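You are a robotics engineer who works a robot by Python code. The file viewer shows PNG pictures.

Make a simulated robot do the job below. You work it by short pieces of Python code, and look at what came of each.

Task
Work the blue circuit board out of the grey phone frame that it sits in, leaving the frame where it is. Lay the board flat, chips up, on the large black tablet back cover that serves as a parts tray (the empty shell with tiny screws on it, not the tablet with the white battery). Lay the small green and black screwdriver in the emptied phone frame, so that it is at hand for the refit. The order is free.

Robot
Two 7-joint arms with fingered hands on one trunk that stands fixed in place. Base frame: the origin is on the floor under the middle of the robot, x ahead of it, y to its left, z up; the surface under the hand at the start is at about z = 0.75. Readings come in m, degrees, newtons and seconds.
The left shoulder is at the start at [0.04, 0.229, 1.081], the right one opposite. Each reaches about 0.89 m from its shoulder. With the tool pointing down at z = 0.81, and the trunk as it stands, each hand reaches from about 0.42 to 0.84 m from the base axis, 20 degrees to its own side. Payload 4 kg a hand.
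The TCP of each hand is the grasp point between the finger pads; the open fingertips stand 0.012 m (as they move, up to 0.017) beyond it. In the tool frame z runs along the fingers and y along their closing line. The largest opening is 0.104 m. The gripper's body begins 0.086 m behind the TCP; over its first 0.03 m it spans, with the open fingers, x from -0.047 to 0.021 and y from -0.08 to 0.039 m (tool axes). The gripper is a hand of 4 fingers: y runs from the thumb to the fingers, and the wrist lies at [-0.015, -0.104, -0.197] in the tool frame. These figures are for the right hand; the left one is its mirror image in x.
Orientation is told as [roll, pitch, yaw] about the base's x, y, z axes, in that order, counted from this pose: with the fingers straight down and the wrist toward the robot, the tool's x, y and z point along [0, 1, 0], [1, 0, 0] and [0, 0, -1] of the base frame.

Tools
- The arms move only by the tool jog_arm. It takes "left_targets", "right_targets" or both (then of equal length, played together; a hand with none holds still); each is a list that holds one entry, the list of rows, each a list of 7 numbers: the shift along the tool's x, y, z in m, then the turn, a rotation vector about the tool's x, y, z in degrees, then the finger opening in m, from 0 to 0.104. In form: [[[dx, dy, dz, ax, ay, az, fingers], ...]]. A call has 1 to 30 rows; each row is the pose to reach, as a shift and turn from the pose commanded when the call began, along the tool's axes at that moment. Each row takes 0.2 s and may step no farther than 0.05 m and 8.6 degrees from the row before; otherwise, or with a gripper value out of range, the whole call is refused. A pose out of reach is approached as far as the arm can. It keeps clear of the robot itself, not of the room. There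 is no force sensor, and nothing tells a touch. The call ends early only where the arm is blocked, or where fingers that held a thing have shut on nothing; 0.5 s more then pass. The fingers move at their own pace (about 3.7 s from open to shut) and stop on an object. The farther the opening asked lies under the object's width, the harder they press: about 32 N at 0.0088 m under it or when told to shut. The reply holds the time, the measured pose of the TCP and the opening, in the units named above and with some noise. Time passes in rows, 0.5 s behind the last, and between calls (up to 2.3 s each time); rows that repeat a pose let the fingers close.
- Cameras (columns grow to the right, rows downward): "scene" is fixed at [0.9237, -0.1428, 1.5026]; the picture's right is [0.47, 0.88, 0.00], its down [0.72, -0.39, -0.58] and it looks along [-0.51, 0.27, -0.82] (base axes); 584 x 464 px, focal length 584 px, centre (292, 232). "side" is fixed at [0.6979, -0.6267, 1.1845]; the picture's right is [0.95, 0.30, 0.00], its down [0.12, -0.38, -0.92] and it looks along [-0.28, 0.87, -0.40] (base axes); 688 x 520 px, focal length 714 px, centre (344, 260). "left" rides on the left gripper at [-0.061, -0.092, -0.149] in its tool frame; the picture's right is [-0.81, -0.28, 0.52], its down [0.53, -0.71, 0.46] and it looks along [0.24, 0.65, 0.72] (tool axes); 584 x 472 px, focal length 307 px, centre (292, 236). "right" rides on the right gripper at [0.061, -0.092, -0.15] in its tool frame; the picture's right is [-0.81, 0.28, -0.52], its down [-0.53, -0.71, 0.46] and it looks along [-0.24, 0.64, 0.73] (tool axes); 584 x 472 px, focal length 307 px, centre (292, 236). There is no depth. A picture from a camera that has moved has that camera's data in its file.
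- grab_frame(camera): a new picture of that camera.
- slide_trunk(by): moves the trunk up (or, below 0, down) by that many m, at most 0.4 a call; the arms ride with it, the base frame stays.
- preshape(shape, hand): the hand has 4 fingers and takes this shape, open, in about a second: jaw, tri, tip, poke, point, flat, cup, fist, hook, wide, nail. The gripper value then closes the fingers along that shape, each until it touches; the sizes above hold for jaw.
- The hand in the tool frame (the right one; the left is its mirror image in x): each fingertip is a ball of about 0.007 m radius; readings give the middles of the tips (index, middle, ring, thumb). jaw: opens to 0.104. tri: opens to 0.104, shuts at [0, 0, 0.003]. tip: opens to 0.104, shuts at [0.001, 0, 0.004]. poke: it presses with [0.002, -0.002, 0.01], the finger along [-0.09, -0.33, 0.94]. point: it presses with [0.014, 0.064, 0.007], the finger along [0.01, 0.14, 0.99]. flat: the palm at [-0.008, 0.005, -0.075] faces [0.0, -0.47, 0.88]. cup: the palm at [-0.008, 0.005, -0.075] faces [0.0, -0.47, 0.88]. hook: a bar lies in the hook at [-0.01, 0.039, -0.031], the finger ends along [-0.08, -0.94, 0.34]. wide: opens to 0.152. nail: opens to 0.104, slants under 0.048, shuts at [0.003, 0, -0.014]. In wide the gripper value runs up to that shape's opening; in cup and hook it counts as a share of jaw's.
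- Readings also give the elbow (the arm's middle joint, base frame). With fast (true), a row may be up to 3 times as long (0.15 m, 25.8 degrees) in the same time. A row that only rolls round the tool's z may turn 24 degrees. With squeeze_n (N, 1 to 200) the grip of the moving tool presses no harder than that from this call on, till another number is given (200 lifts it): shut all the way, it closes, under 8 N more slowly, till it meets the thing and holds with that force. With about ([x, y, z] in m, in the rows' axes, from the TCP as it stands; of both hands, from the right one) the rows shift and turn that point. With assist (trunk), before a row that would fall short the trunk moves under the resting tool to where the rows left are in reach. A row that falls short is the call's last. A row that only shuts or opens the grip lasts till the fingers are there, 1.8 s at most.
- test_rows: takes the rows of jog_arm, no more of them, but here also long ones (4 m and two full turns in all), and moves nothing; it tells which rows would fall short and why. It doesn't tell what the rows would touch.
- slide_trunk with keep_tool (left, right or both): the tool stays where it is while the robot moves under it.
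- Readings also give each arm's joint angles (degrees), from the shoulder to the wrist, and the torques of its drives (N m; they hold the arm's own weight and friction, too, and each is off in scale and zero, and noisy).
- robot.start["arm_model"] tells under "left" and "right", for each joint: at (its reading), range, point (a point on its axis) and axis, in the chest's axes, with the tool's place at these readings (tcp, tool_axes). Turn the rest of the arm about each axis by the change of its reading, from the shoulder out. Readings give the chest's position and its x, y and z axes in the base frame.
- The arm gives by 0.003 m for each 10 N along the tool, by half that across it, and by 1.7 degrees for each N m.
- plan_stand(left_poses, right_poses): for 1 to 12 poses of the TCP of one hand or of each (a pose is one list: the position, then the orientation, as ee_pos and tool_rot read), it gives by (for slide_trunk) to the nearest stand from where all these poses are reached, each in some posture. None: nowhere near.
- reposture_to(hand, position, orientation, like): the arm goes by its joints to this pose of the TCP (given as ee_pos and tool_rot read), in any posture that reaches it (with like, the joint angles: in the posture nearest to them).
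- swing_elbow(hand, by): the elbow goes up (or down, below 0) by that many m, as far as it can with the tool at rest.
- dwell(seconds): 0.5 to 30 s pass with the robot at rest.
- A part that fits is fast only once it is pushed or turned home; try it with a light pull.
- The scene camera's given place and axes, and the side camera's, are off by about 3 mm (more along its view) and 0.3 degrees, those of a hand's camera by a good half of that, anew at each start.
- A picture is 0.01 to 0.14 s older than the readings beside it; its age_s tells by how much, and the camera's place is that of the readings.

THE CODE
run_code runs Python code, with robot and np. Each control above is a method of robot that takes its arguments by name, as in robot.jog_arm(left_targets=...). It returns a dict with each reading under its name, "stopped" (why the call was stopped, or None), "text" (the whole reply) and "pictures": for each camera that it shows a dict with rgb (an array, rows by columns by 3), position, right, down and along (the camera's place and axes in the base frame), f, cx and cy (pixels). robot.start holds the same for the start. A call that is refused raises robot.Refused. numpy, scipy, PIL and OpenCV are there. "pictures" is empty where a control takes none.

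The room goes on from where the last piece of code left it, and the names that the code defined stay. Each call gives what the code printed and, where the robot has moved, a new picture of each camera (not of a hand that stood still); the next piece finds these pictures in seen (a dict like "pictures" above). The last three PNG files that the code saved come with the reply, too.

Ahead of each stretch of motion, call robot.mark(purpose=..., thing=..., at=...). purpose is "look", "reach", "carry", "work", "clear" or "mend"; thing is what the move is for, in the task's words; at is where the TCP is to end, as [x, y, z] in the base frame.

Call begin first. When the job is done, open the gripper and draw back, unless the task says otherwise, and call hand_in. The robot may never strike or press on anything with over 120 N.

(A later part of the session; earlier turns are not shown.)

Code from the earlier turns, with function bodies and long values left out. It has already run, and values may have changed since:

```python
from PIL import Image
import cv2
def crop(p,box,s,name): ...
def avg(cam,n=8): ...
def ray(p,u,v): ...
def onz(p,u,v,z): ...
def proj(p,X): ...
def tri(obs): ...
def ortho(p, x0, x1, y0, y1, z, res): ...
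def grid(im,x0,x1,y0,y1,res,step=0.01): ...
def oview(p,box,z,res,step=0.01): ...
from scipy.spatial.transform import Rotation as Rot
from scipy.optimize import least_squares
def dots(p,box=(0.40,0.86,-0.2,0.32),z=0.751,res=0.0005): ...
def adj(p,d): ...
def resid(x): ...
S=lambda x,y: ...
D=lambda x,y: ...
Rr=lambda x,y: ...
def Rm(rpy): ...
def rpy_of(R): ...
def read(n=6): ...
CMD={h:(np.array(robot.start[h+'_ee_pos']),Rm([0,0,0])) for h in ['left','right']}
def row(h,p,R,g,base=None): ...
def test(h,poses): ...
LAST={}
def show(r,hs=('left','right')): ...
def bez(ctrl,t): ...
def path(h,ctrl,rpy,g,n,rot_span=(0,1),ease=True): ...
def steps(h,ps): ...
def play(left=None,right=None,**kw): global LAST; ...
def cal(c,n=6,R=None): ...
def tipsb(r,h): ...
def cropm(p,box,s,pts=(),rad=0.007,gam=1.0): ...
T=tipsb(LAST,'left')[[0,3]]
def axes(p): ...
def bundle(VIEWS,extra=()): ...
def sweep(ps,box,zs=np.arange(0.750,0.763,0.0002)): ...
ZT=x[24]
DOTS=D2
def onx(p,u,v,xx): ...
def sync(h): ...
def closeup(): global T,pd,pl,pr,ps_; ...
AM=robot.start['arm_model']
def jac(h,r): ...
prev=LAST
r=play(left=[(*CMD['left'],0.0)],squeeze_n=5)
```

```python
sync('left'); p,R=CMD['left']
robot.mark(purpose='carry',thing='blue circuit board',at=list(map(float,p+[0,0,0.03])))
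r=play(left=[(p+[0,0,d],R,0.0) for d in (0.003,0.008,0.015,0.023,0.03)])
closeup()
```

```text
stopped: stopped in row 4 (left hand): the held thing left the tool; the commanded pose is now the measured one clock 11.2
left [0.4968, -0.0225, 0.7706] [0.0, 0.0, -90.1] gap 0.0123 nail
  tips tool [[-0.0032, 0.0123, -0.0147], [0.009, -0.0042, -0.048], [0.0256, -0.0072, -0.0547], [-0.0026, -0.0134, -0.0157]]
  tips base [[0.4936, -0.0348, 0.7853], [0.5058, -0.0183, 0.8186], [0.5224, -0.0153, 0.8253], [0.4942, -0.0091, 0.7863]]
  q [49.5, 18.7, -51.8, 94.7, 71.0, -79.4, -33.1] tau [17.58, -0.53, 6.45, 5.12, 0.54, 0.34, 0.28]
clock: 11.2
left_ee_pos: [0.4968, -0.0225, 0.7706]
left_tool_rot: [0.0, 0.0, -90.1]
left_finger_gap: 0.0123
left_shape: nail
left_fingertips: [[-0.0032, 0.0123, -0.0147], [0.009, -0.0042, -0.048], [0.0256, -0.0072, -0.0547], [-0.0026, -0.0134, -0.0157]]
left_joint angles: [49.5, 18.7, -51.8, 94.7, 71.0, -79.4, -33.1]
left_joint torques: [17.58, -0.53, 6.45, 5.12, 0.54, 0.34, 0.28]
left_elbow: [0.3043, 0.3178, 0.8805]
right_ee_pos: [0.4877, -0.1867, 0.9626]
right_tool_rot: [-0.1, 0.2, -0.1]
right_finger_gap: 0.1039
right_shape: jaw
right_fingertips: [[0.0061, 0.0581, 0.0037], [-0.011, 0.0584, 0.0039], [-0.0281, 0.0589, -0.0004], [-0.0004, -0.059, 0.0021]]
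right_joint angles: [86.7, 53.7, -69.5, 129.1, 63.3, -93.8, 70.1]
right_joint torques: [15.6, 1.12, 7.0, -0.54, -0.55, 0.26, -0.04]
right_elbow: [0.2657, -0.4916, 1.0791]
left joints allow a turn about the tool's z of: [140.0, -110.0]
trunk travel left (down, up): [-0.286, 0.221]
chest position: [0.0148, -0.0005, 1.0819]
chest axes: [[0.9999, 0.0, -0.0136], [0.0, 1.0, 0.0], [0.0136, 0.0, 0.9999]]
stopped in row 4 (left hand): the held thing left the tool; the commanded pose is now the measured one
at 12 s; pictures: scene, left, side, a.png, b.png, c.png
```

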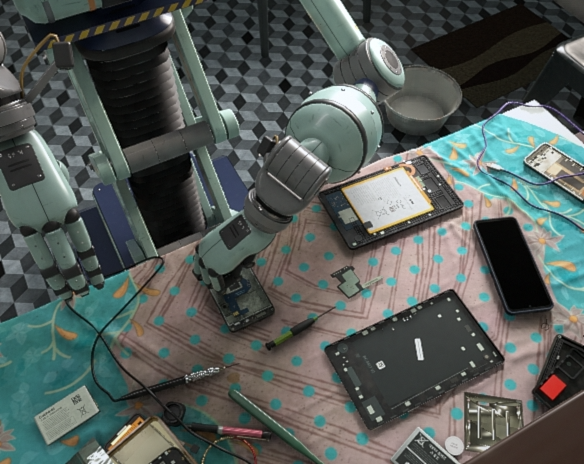

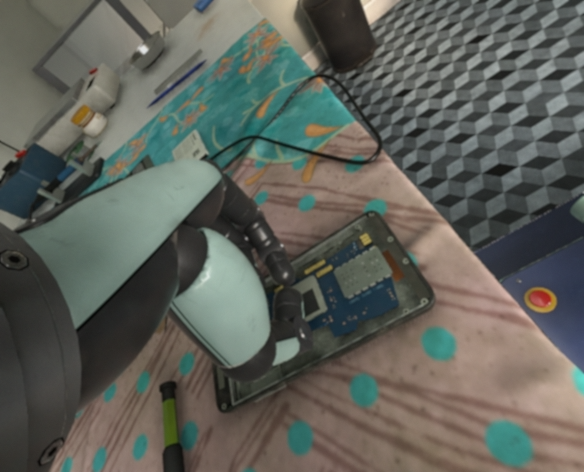

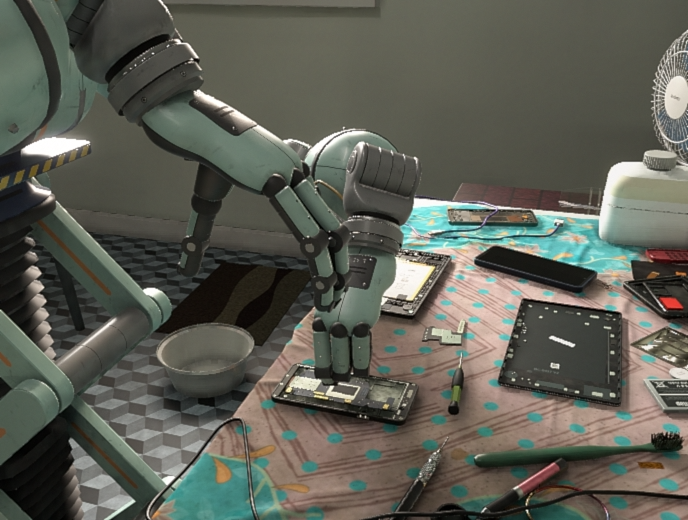

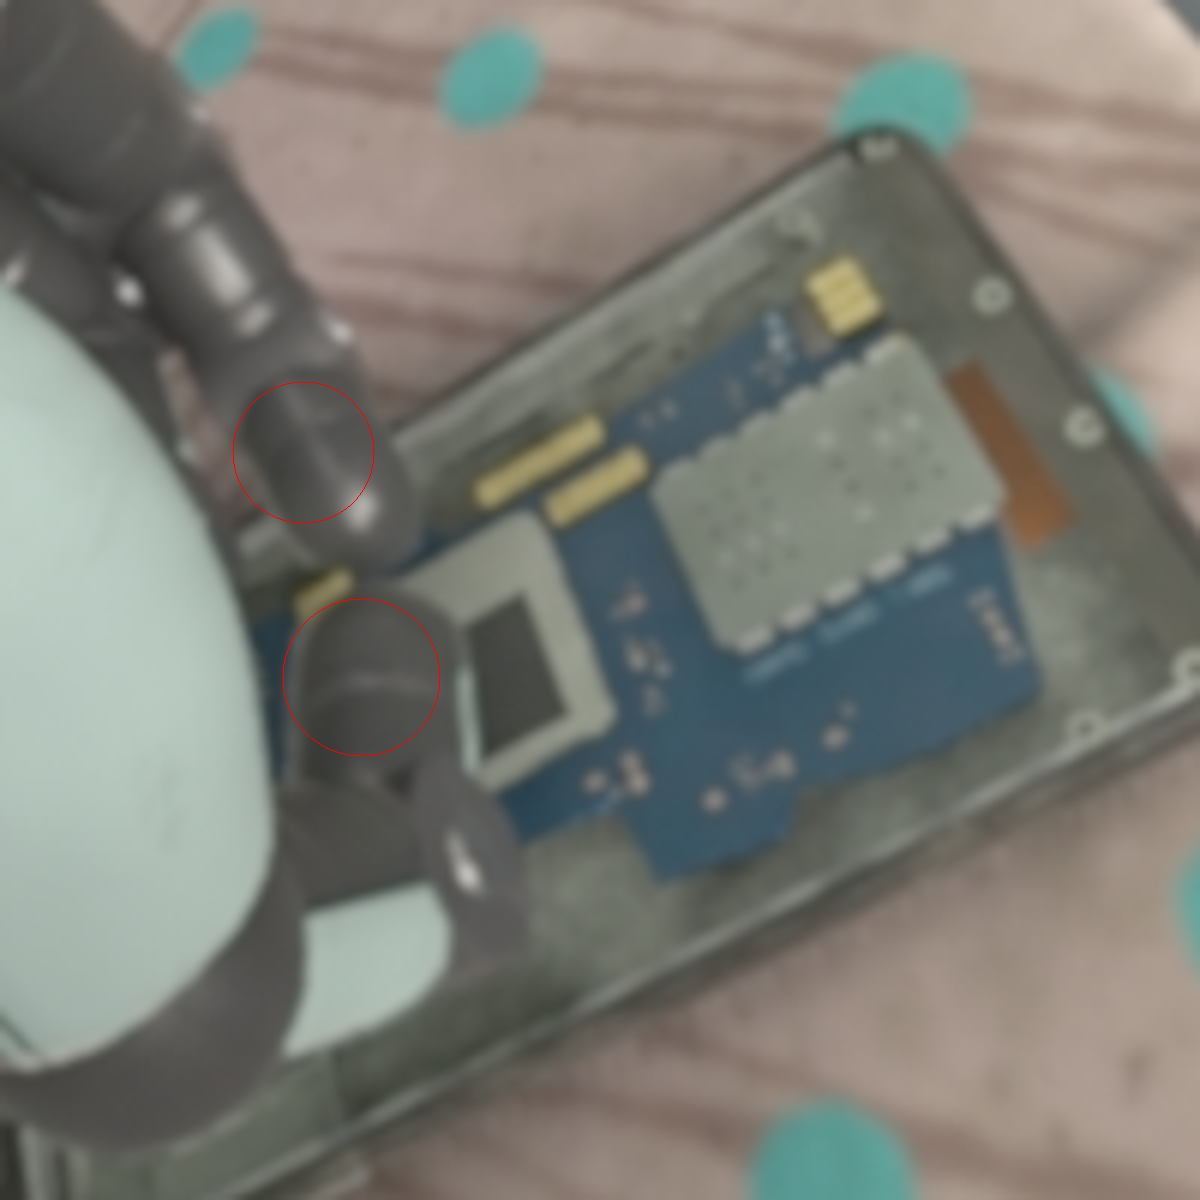

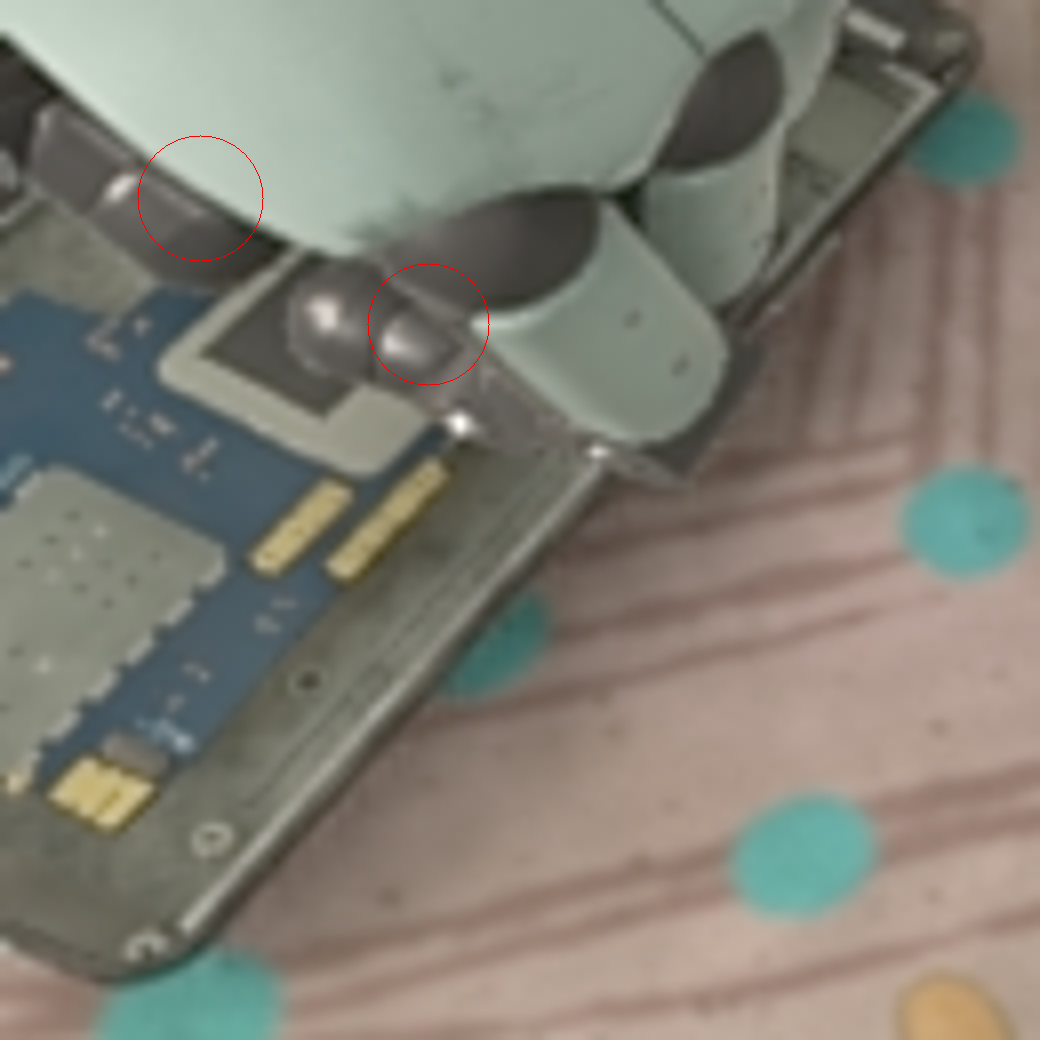

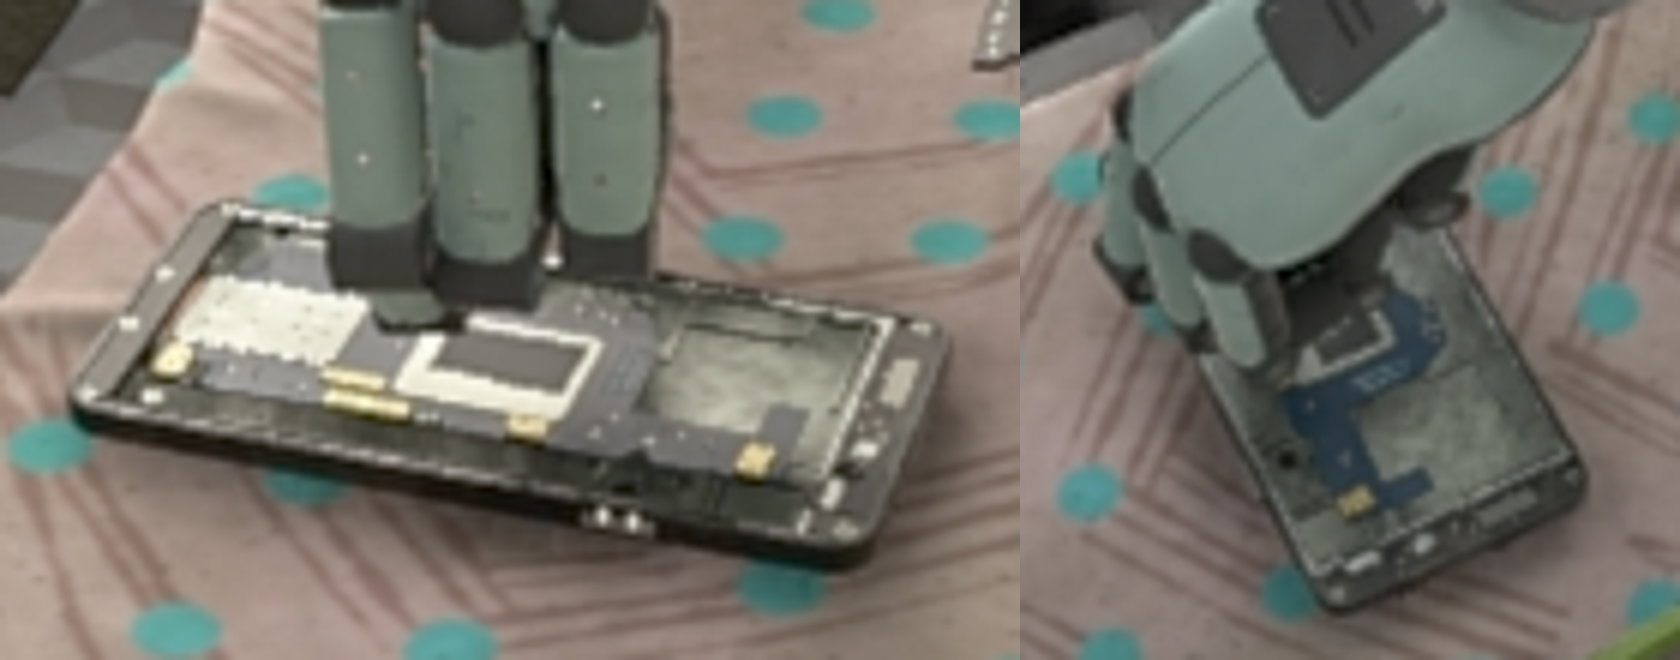

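```python
def fit(p):
    d=dots(p,z=ZT); o=[(DOTS[np.argmin(np.linalg.norm(DOTS-X[:2],axis=1))],uv) for X,uv,_ in d if np.min(np.linalg.norm(DOTS-X[:2],axis=1))<0.006]
    Q=np.array([[*q,ZT] for q,_ in o]); U=np.array([u for _,u in o])
    s=least_squares(lambda x:np.r_[((proj(adj(p,x),Q)-U)/0.2).ravel(),x[:3]/0.0007,x[3:]/0.003],np.zeros(6),loss='soft_l1',x_scale=0.001)
    return adj(p,s.x)
pl=fit(cal('left',20)[0]); pr=fit(cal('right',20)[0]); ps_=cal('scene',20)[0]; pd=cal('side',20)[0]
def enh(im,lo=1,hi=97):
    a,b=np.percentile(im,[lo,hi]); return (np.clip((im.astype(float)-a)/(b-a),0,1)*255).astype(np.uint8)
def sharp(p,s=1.2,k=1.5):
    q=dict(p); im=p['rgb'].astype(np.float32); q['rgb']=im+k*(im-cv2.GaussianBlur(im,(0,0),s)); return q
a=enh(cropm(sharp(pl),(255,240,345,345),9,(),gam=0.5)); b=enh(cropm(pr,(0,235,75,340),9,(),gam=0.5))
Image.fromarray(np.hstack([a,b])).save('a.png')
box=(0.425,0.58,-0.06,0.025)
def gm(p,g=0.6):
    q=dict(p); q['rgb']=255*(np.clip(p['rgb'],0,255)/255)**g; return q
ims=[oview(gm(q),box,0.7573,0.0002) for q in [ps_,pd,pr,sharp(pl)]]
Image.fromarray(np.vstack([np.hstack(ims[:2]),np.hstack(ims[2:])])).save('b.png')
Image.fromarray(cropm(pd,(268,360,422,428),10,(),gam=0.45)).save('c.png')
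```

```text
at 12 s; pictures: a.png, b.png, c.png
```

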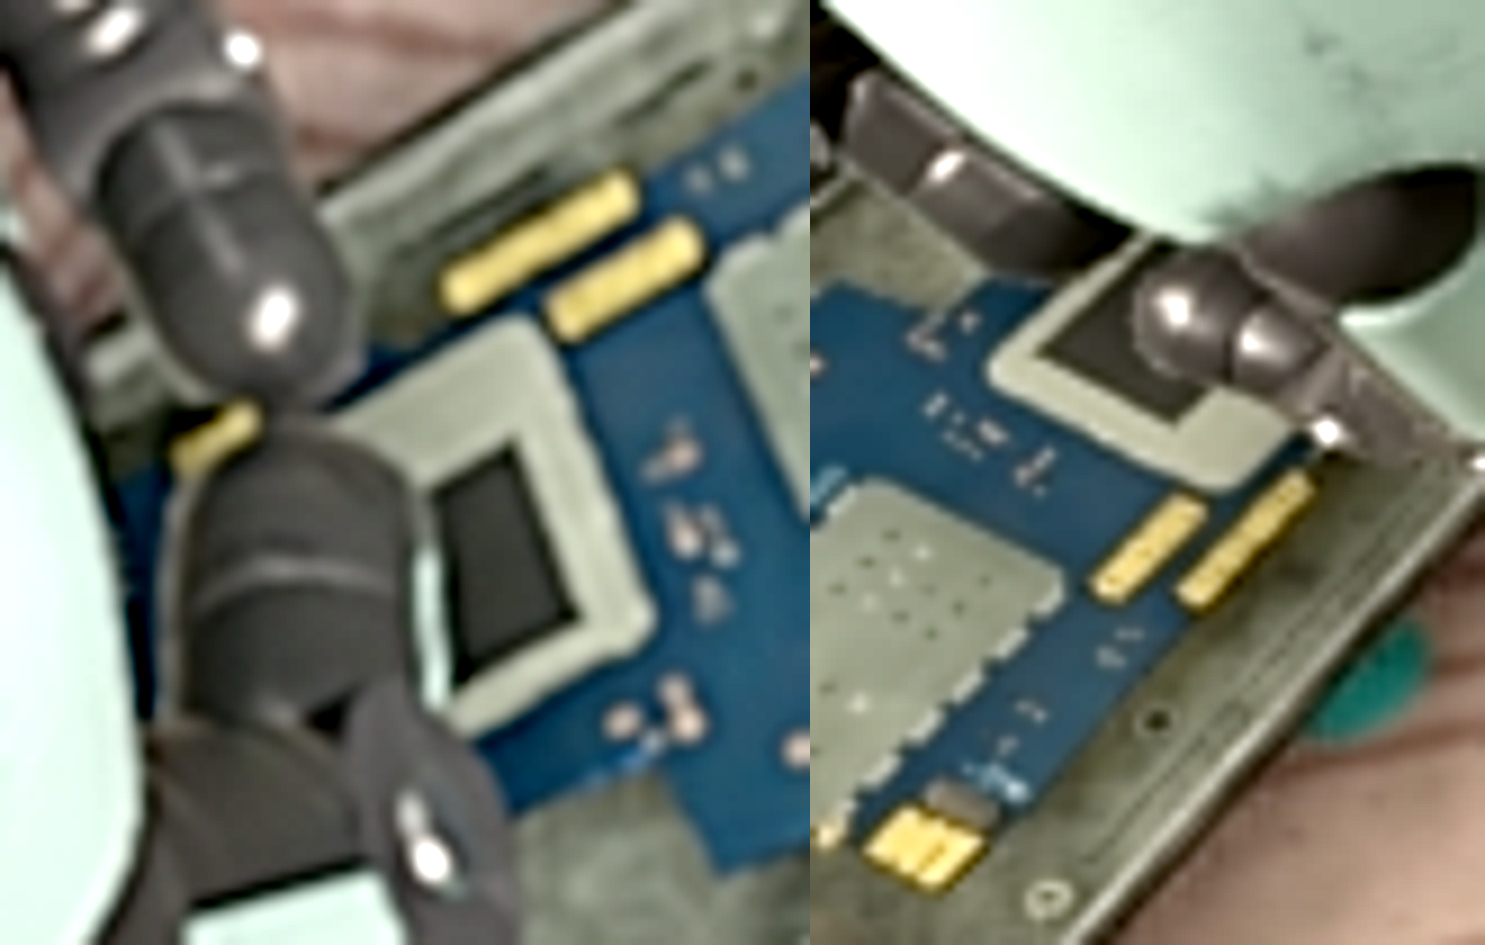

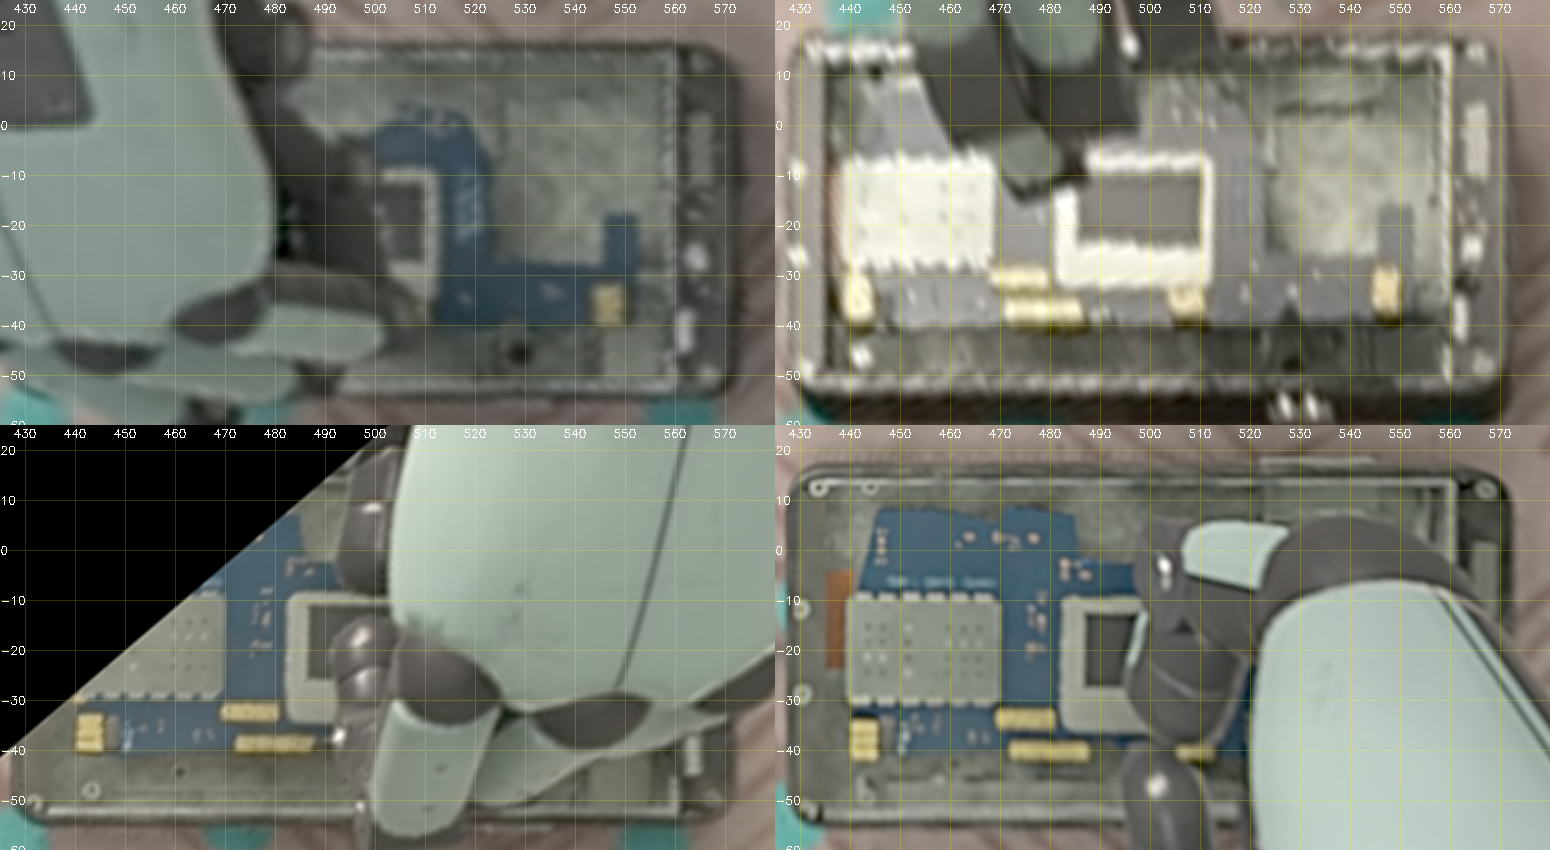

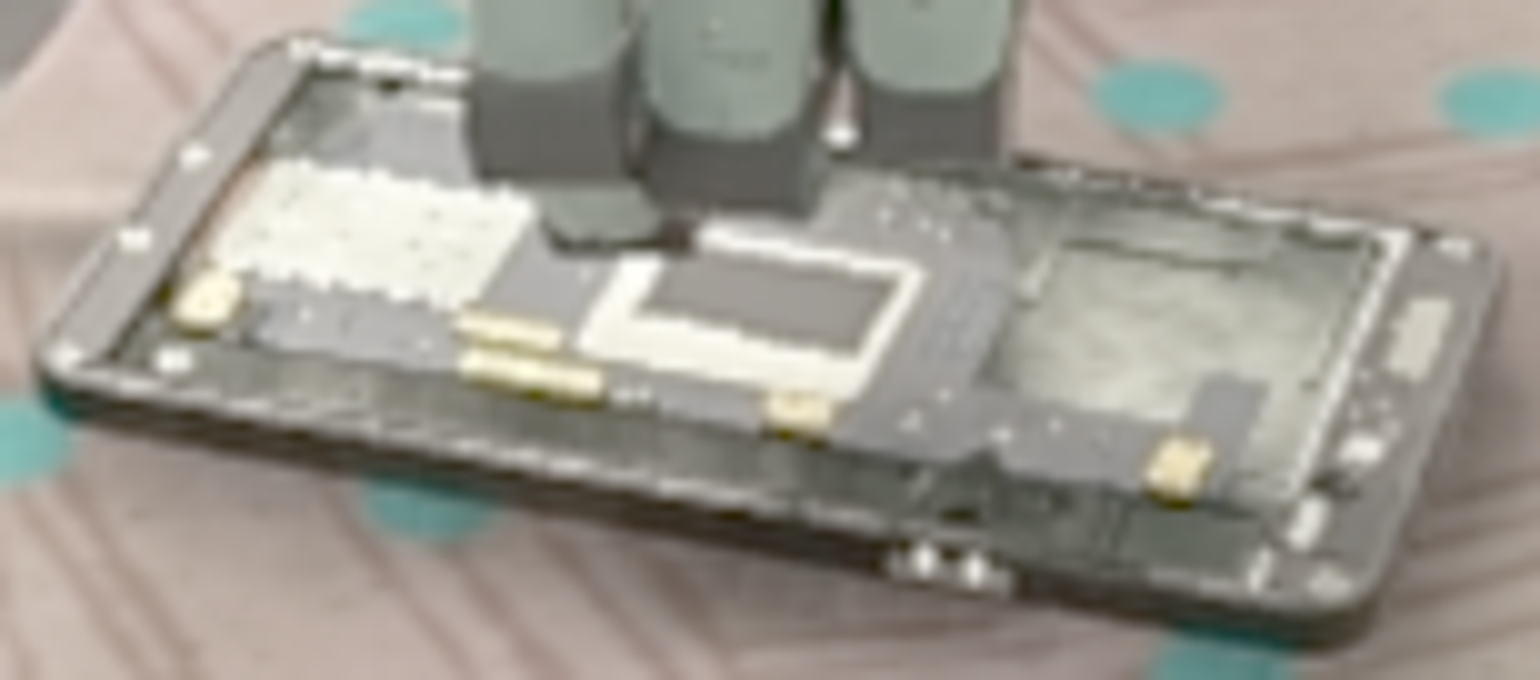

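```python
nc,e=tri([(pl,295.2,281.1),(pr,36.7,273.3)]); print('nail corner',nc,e)
bc,e=tri([(pl,283.3,273.9),(pr,43.3,269.7)]); print('ball',bc,e,(nc-bc)*1000)
print('radius', 88/9/pl['f']*((bc-pl['position'])@pl['along']))
raw=cal('left',10)[0]; print('cam fit - reading',pl['position']-raw['position'])
print(robot.test_rows(left_targets=[[[0,0,0,0,0,0,0.0]]])['text'])
pr_=cal('right',20)[0]
a=enh(cropm(pr_,(25,250,65,290),22,(),gam=0.5)); b=enh(cropm(sharp(pl,1.5,2),(265,255,305,295),22,(),gam=0.5))
Image.fromarray(np.hstack([a,b])).save('a.png')
a=enh(cropm(ps_,(190,270,250,310),20,(),gam=0.4)); Image.fromarray(a).save('b.png')
```

```text
nail corner [ 0.4868 -0.024   0.779 ] [0.6, 0.6]
ball [ 0.4899 -0.0278  0.7858] [0.3, 0.3] [-3.0099  3.8006 -6.8   ]
radius 0.005538670668499246
cam fit - reading [-0.0007 -0.0006  0.0006]
every row is in reach
left fingertips at the last pose, as now bent (base frame): [[0.491, -0.029, 0.783], [0.504, -0.018, 0.816], [0.52, -0.015, 0.824], [0.492, -0.012, 0.784]]
at 12 s; pictures: scene, side, a.png, b.png
```

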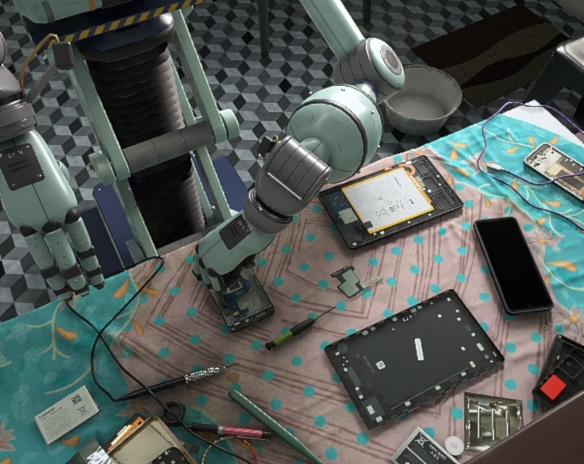

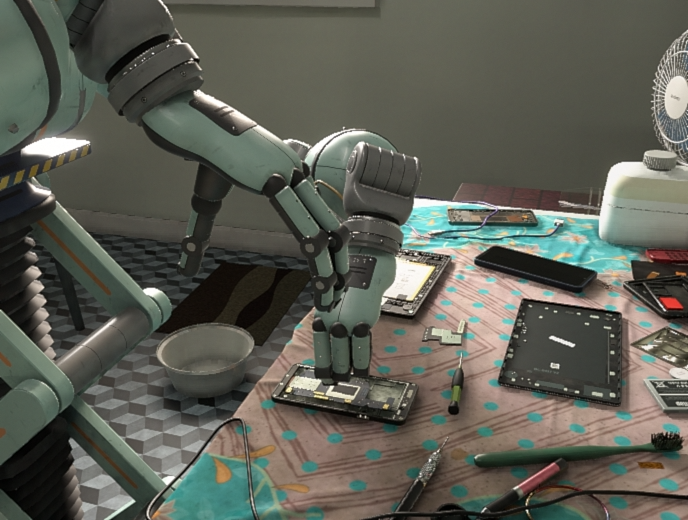

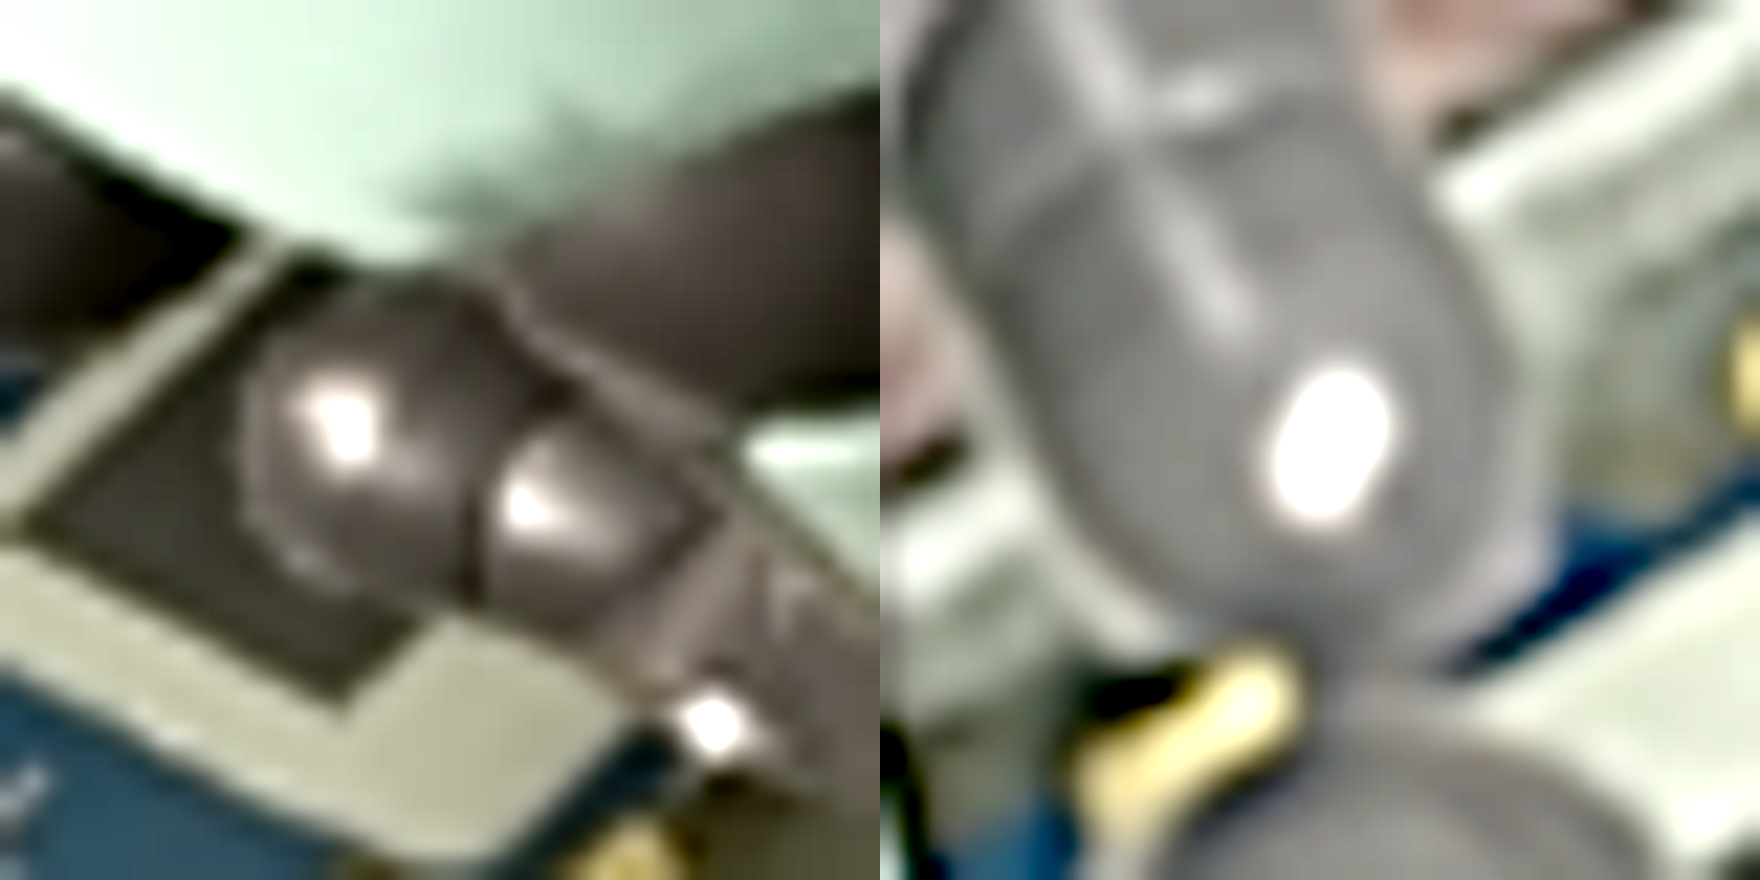

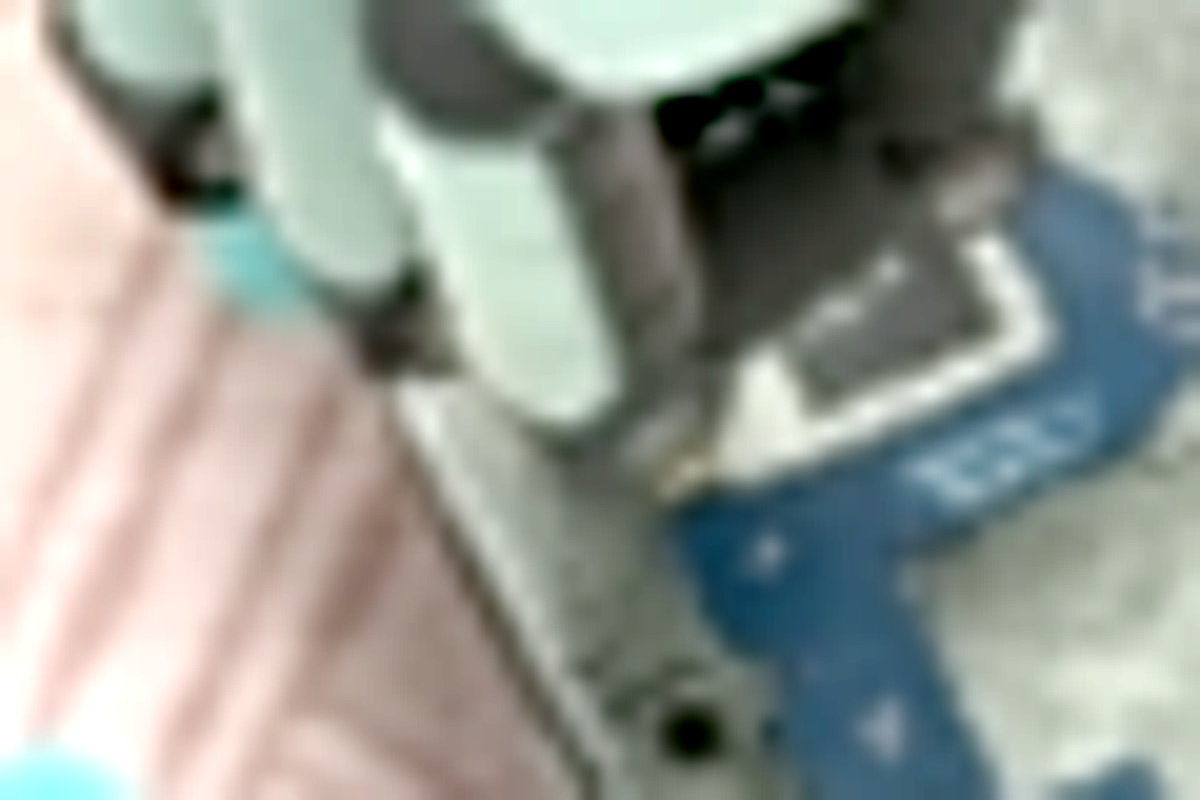

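```python
CT={}
for h in('left','right'):
    R=Rm(robot.start[h+'_tool_rot']); q=robot.start['pictures'][h]
    CT[h]=(R.T@(q['position']-np.array(robot.start[h+'_ee_pos'])),R.T@axes(q))
def tcp_now(h,n=6):
    q=avg(h,n); R=axes(q)@CT[h][1].T
    return q['position']-R@CT[h][0],rpy_of(R)
print(tcp_now('left'),tcp_now('left',1))
CMD['left']=(tcp_now('left')[0],Rm([0,0,-90.1]))
robot.mark(purpose='mend',thing='blue circuit board',at=[0.4965,-0.0223,0.7525])
p,R=CMD['left']
ps=[(p+[0,0,-0.001*i],R,0.038) for i in (1,2,3,4)]
tgt=np.array([0.4965,-0.0223,0.7525]); p1=ps[-1][0]
ps+=[(p1+(tgt-p1)*s,Rm([0,0,-90.1+1.1*s]),0.038) for s in (0.2,0.45,0.7,0.9,1)]
r=play(left=ps)
def closeup():
    global pl,pr,pd,ps_,T
    pl=fit(cal('left',12)[0]); pr=fit(cal('right',12)[0]); pd,_=cal('side',8); ps_,_=cal('scene',8)
    HIST.append((pl,pr,pd,ps_,LAST))
    print('now',tcp_now('left'))
    Image.fromarray(cropm(sharp(pl),(240,225,360,355),9,(),gam=0.55)).save('a.png')
    Image.fromarray(cropm(pr,(0,235,100,315),13,(),gam=0.55)).save('b.png')
    Image.fromarray(np.hstack([cropm(pd,(260,330,430,440),6,(),gam=0.6),cropm(ps_,(180,230,290,340),6,(),gam=0.6)])).save('c.png')
HIST=[]
closeup()
```

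```text
(array([ 0.4954, -0.0196,  0.7702]), array([ -0.0058,   0.0916, -89.9817])) (array([ 0.4954, -0.0196,  0.7702]), array([ -0.0058,   0.0916, -89.9817]))
stopped: None clock 13.7
left [0.4961, -0.0232, 0.7515] [-0.3, -0.1, -89.0] gap 0.0371 nail
  tips tool [[-0.0009, 0.0262, -0.0141], [0.009, -0.0042, -0.048], [0.0256, -0.0072, -0.0547], [-0.0012, -0.0272, -0.0146]]
  tips base [[0.4957, -0.0494, 0.7657], [0.5053, -0.0188, 0.7994], [0.5219, -0.0155, 0.8061], [0.4945, 0.004, 0.7661]]
  q [48.1, 18.5, -52.4, 93.7, 69.6, -77.7, -33.3] tau [17.02, -0.59, 6.23, 5.02, 0.42, 0.49, 0.2]
now (array([ 0.4957, -0.0222,  0.7531]), array([ -0.2968,   0.0486, -88.9476]))
at 14 s; pictures: scene, left, side, a.png, b.png, c.png
```

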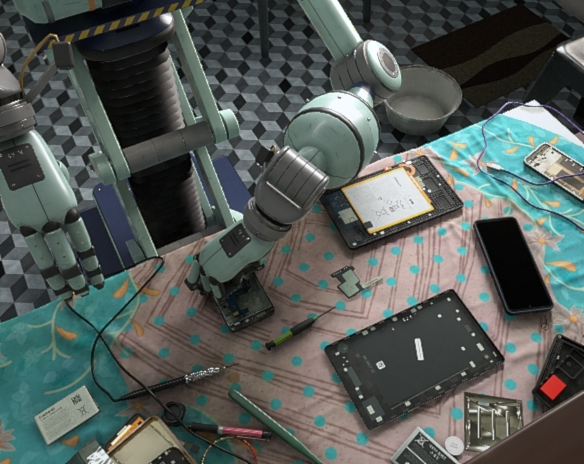

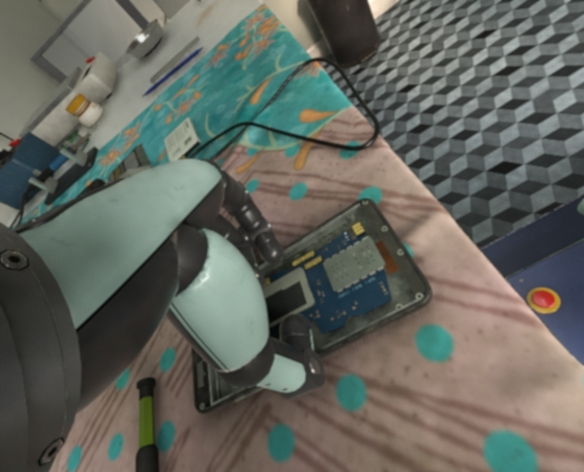

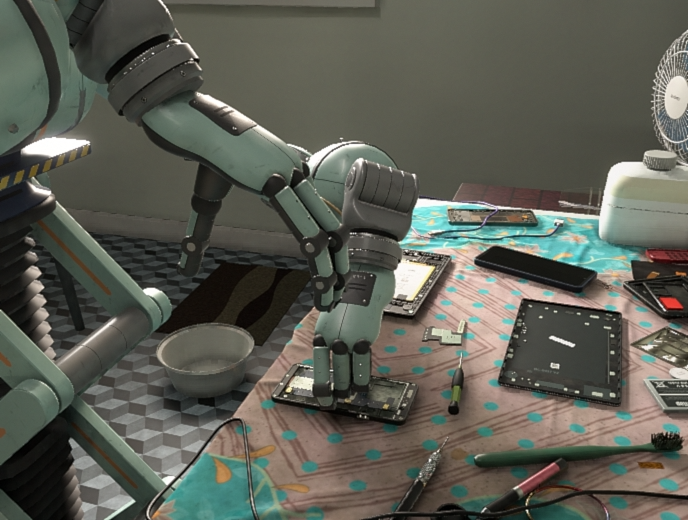

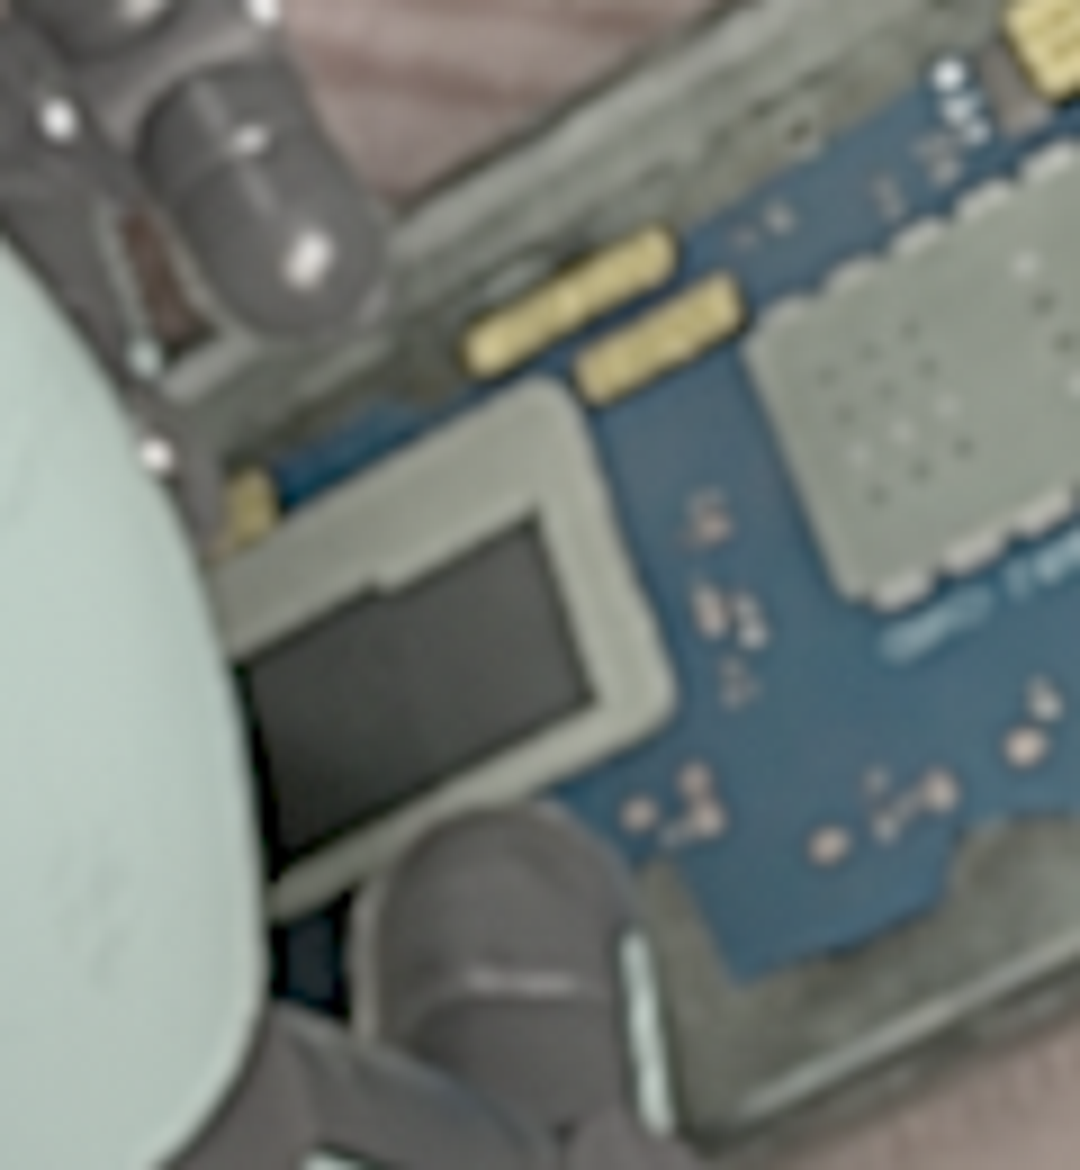

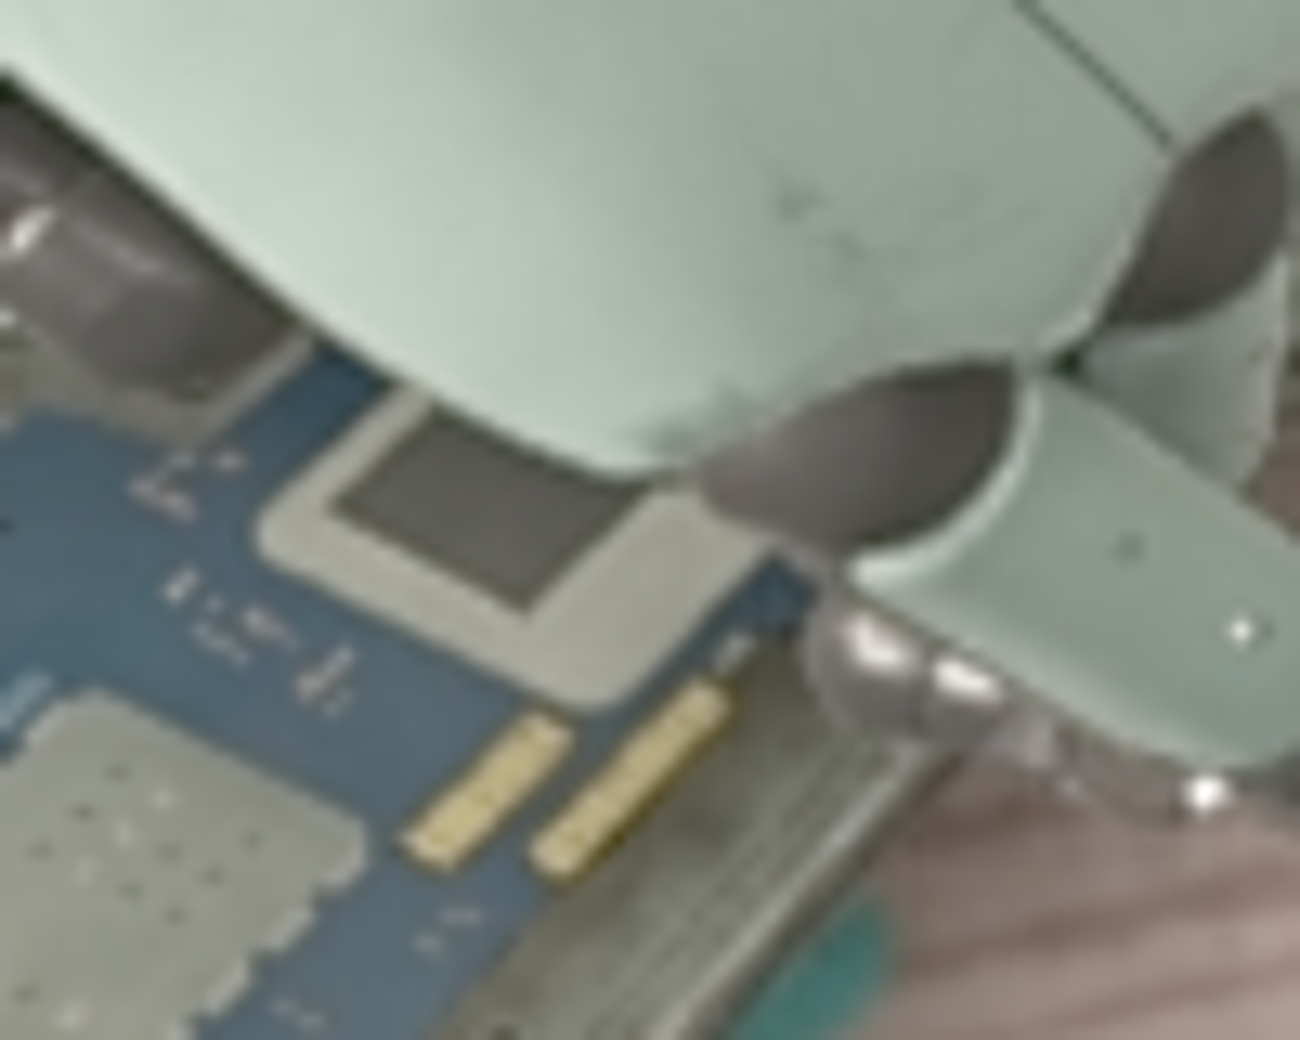

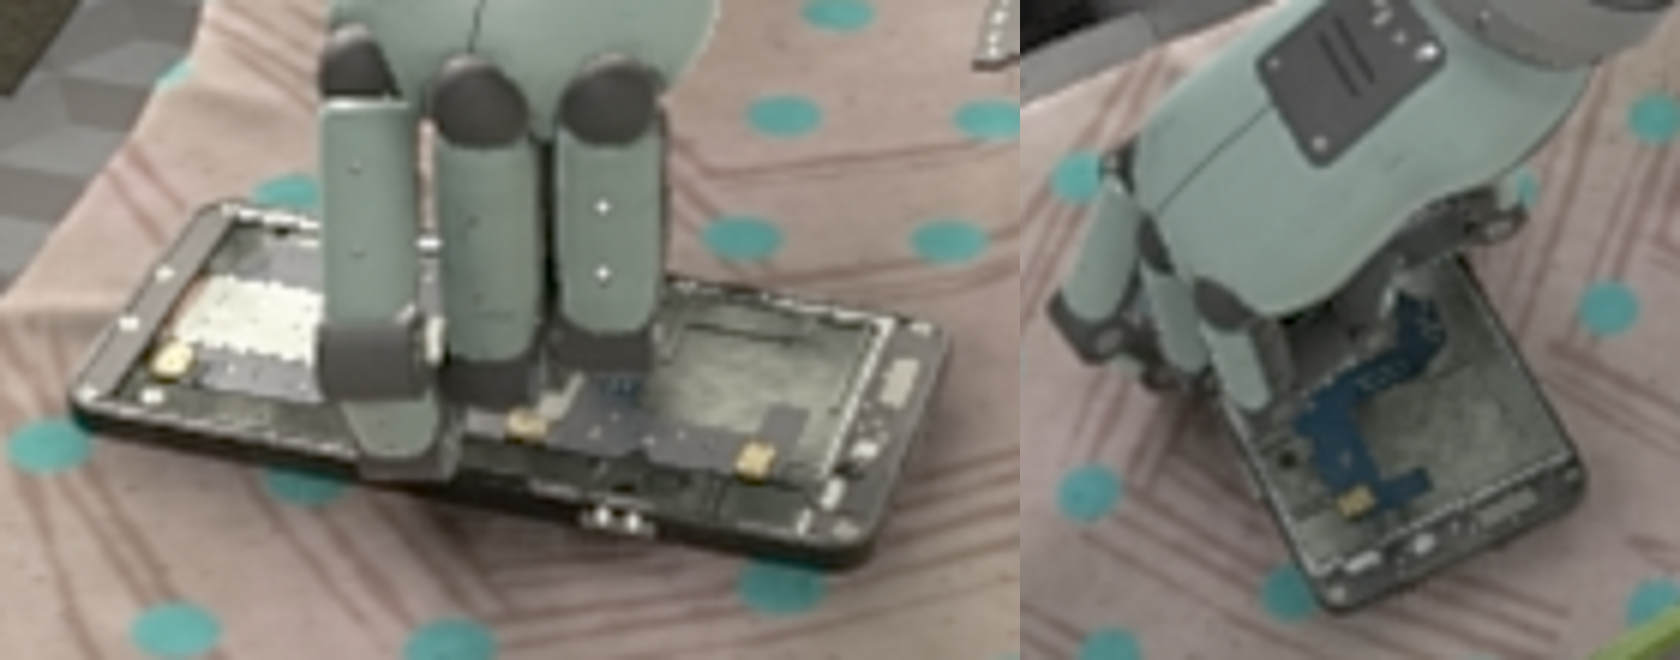

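```python
Lp=lambda x,y:(pl,240+x/9,225+y/9); Rp=lambda x,y:(pr,x/13,235+y/13)
print('index ball',tri([Lp(292,252),Rp(890,655)]))
print('index nail corner',tri([Lp(388,320),Rp(815,700)]))
for z in (0.759,0.761,0.763):
    print(z,'thumb nail corners',onz(*Rp(190,405),z),onz(*Rp(295,335),z),'index',onz(*Lp(388,320),z))
print('thumb ball',tri([Lp(495,935),Rp(185,280)]))
print('notch corner',tri([Lp(668,843),Rp(170,455)]),onz(*Rp(170,455),0.7573),onz(*Rp(310,355),0.7573))
print('lobe corner',tri([Lp(740,985),Rp(40,410)]))
print('-y notch corner',tri([Lp(385,400),Rp(795,635)]),onz(*Lp(385,400),0.7573),onz(*Lp(440,405),0.7573),onz(*Lp(290,455),0.7573))
print('chip corner',tri([Lp(540,515),Rp(528,612)]),tri([Lp(595,700),Rp(328,512)]))
print('goldC',tri([Lp(485,350),Rp(705,700)]),tri([Lp(655,252),Rp(555,855)]))
print('floor hole',tri([Lp(800,130),(pr,308/8,230+680/8)]))
print('rim +y',onz(*Lp(900,1025),0.7588),'rim -y',onz(*Rp(800,900),0.7588),onz(*Lp(600,105),0.7588))
print(pl['position']-cal('left',2)[0]['position'],tcp_now('left'))
```

```text
index ball (array([ 0.4931, -0.0482,  0.7675]), [0.7, 0.7])
index nail corner (array([ 0.4905, -0.0447,  0.7601]), [1.2, 1.2])
0.759 thumb nail corners [ 0.4886 -0.0002  0.759 ] [ 0.4961 -0.0015  0.759 ] index [ 0.4922 -0.0457  0.759 ]
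0.761 thumb nail corners [ 0.4881 -0.0009  0.761 ] [ 0.4955 -0.0022  0.761 ] index [ 0.4913 -0.0441  0.761 ]
0.763 thumb nail corners [ 0.4876 -0.0016  0.763 ] [ 0.4949 -0.0029  0.763 ] index [ 0.4905 -0.0425  0.763 ]
thumb ball (array([0.4933, 0.0028, 0.7683]), [0.1, 0.1])
notch corner (array([ 0.4852, -0.0017,  0.7588]), [0.1, 0.1]) [ 0.4855 -0.0012  0.7573] [ 0.4958 -0.0026  0.7573]
lobe corner (array([0.4846, 0.007 , 0.7568]), [0.1, 0.1])
-y notch corner (array([ 0.4938, -0.0403,  0.7584]), [0.6, 0.6]) [ 0.4949 -0.0412  0.7573] [ 0.4911 -0.0384  0.7573] [ 0.503  -0.0414  0.7573]
chip corner (array([ 0.4864, -0.026 ,  0.7584]), [0.0, 0.0]) (array([ 0.4864, -0.0119,  0.7594]), [0.1, 0.1])
goldC (array([ 0.4862, -0.0391,  0.759 ]), [0.1, 0.1]) (array([ 0.4726, -0.0389,  0.7588]), [0.0, 0.0])
floor hole (array([ 0.4612, -0.0439,  0.7554]), [0.1, 0.1])
rim +y [0.476  0.0139 0.7588] rim -y [ 0.477  -0.0532  0.7588] [ 0.4723 -0.0521  0.7588]
[-0.001  -0.0001  0.0002] (array([ 0.4957, -0.0222,  0.7531]), array([ -0.2968,   0.0486, -88.9476]))
at 14 s; pictures: none, as the robot has not moved
```

```python
Image.fromarray(cropm(pl,(225,190,435,390),6,(),gam=0.65)).save('a.png')
p0=HIST[-1][0]
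for X in [(0.4310,-0.0505,0.7592),(0.4300,-0.0285,0.7592),(0.4300,-0.0115,0.7592),(0.4337,0.0132,0.7592)]:
    print((proj(p0,X)-[225,190])*6)
```

```text
[845.6187  69.4102]
[957.8531 223.0146]
[1050.626   366.2004]
[1166.0845  638.1133]
at 14 s; pictures: a.png
```

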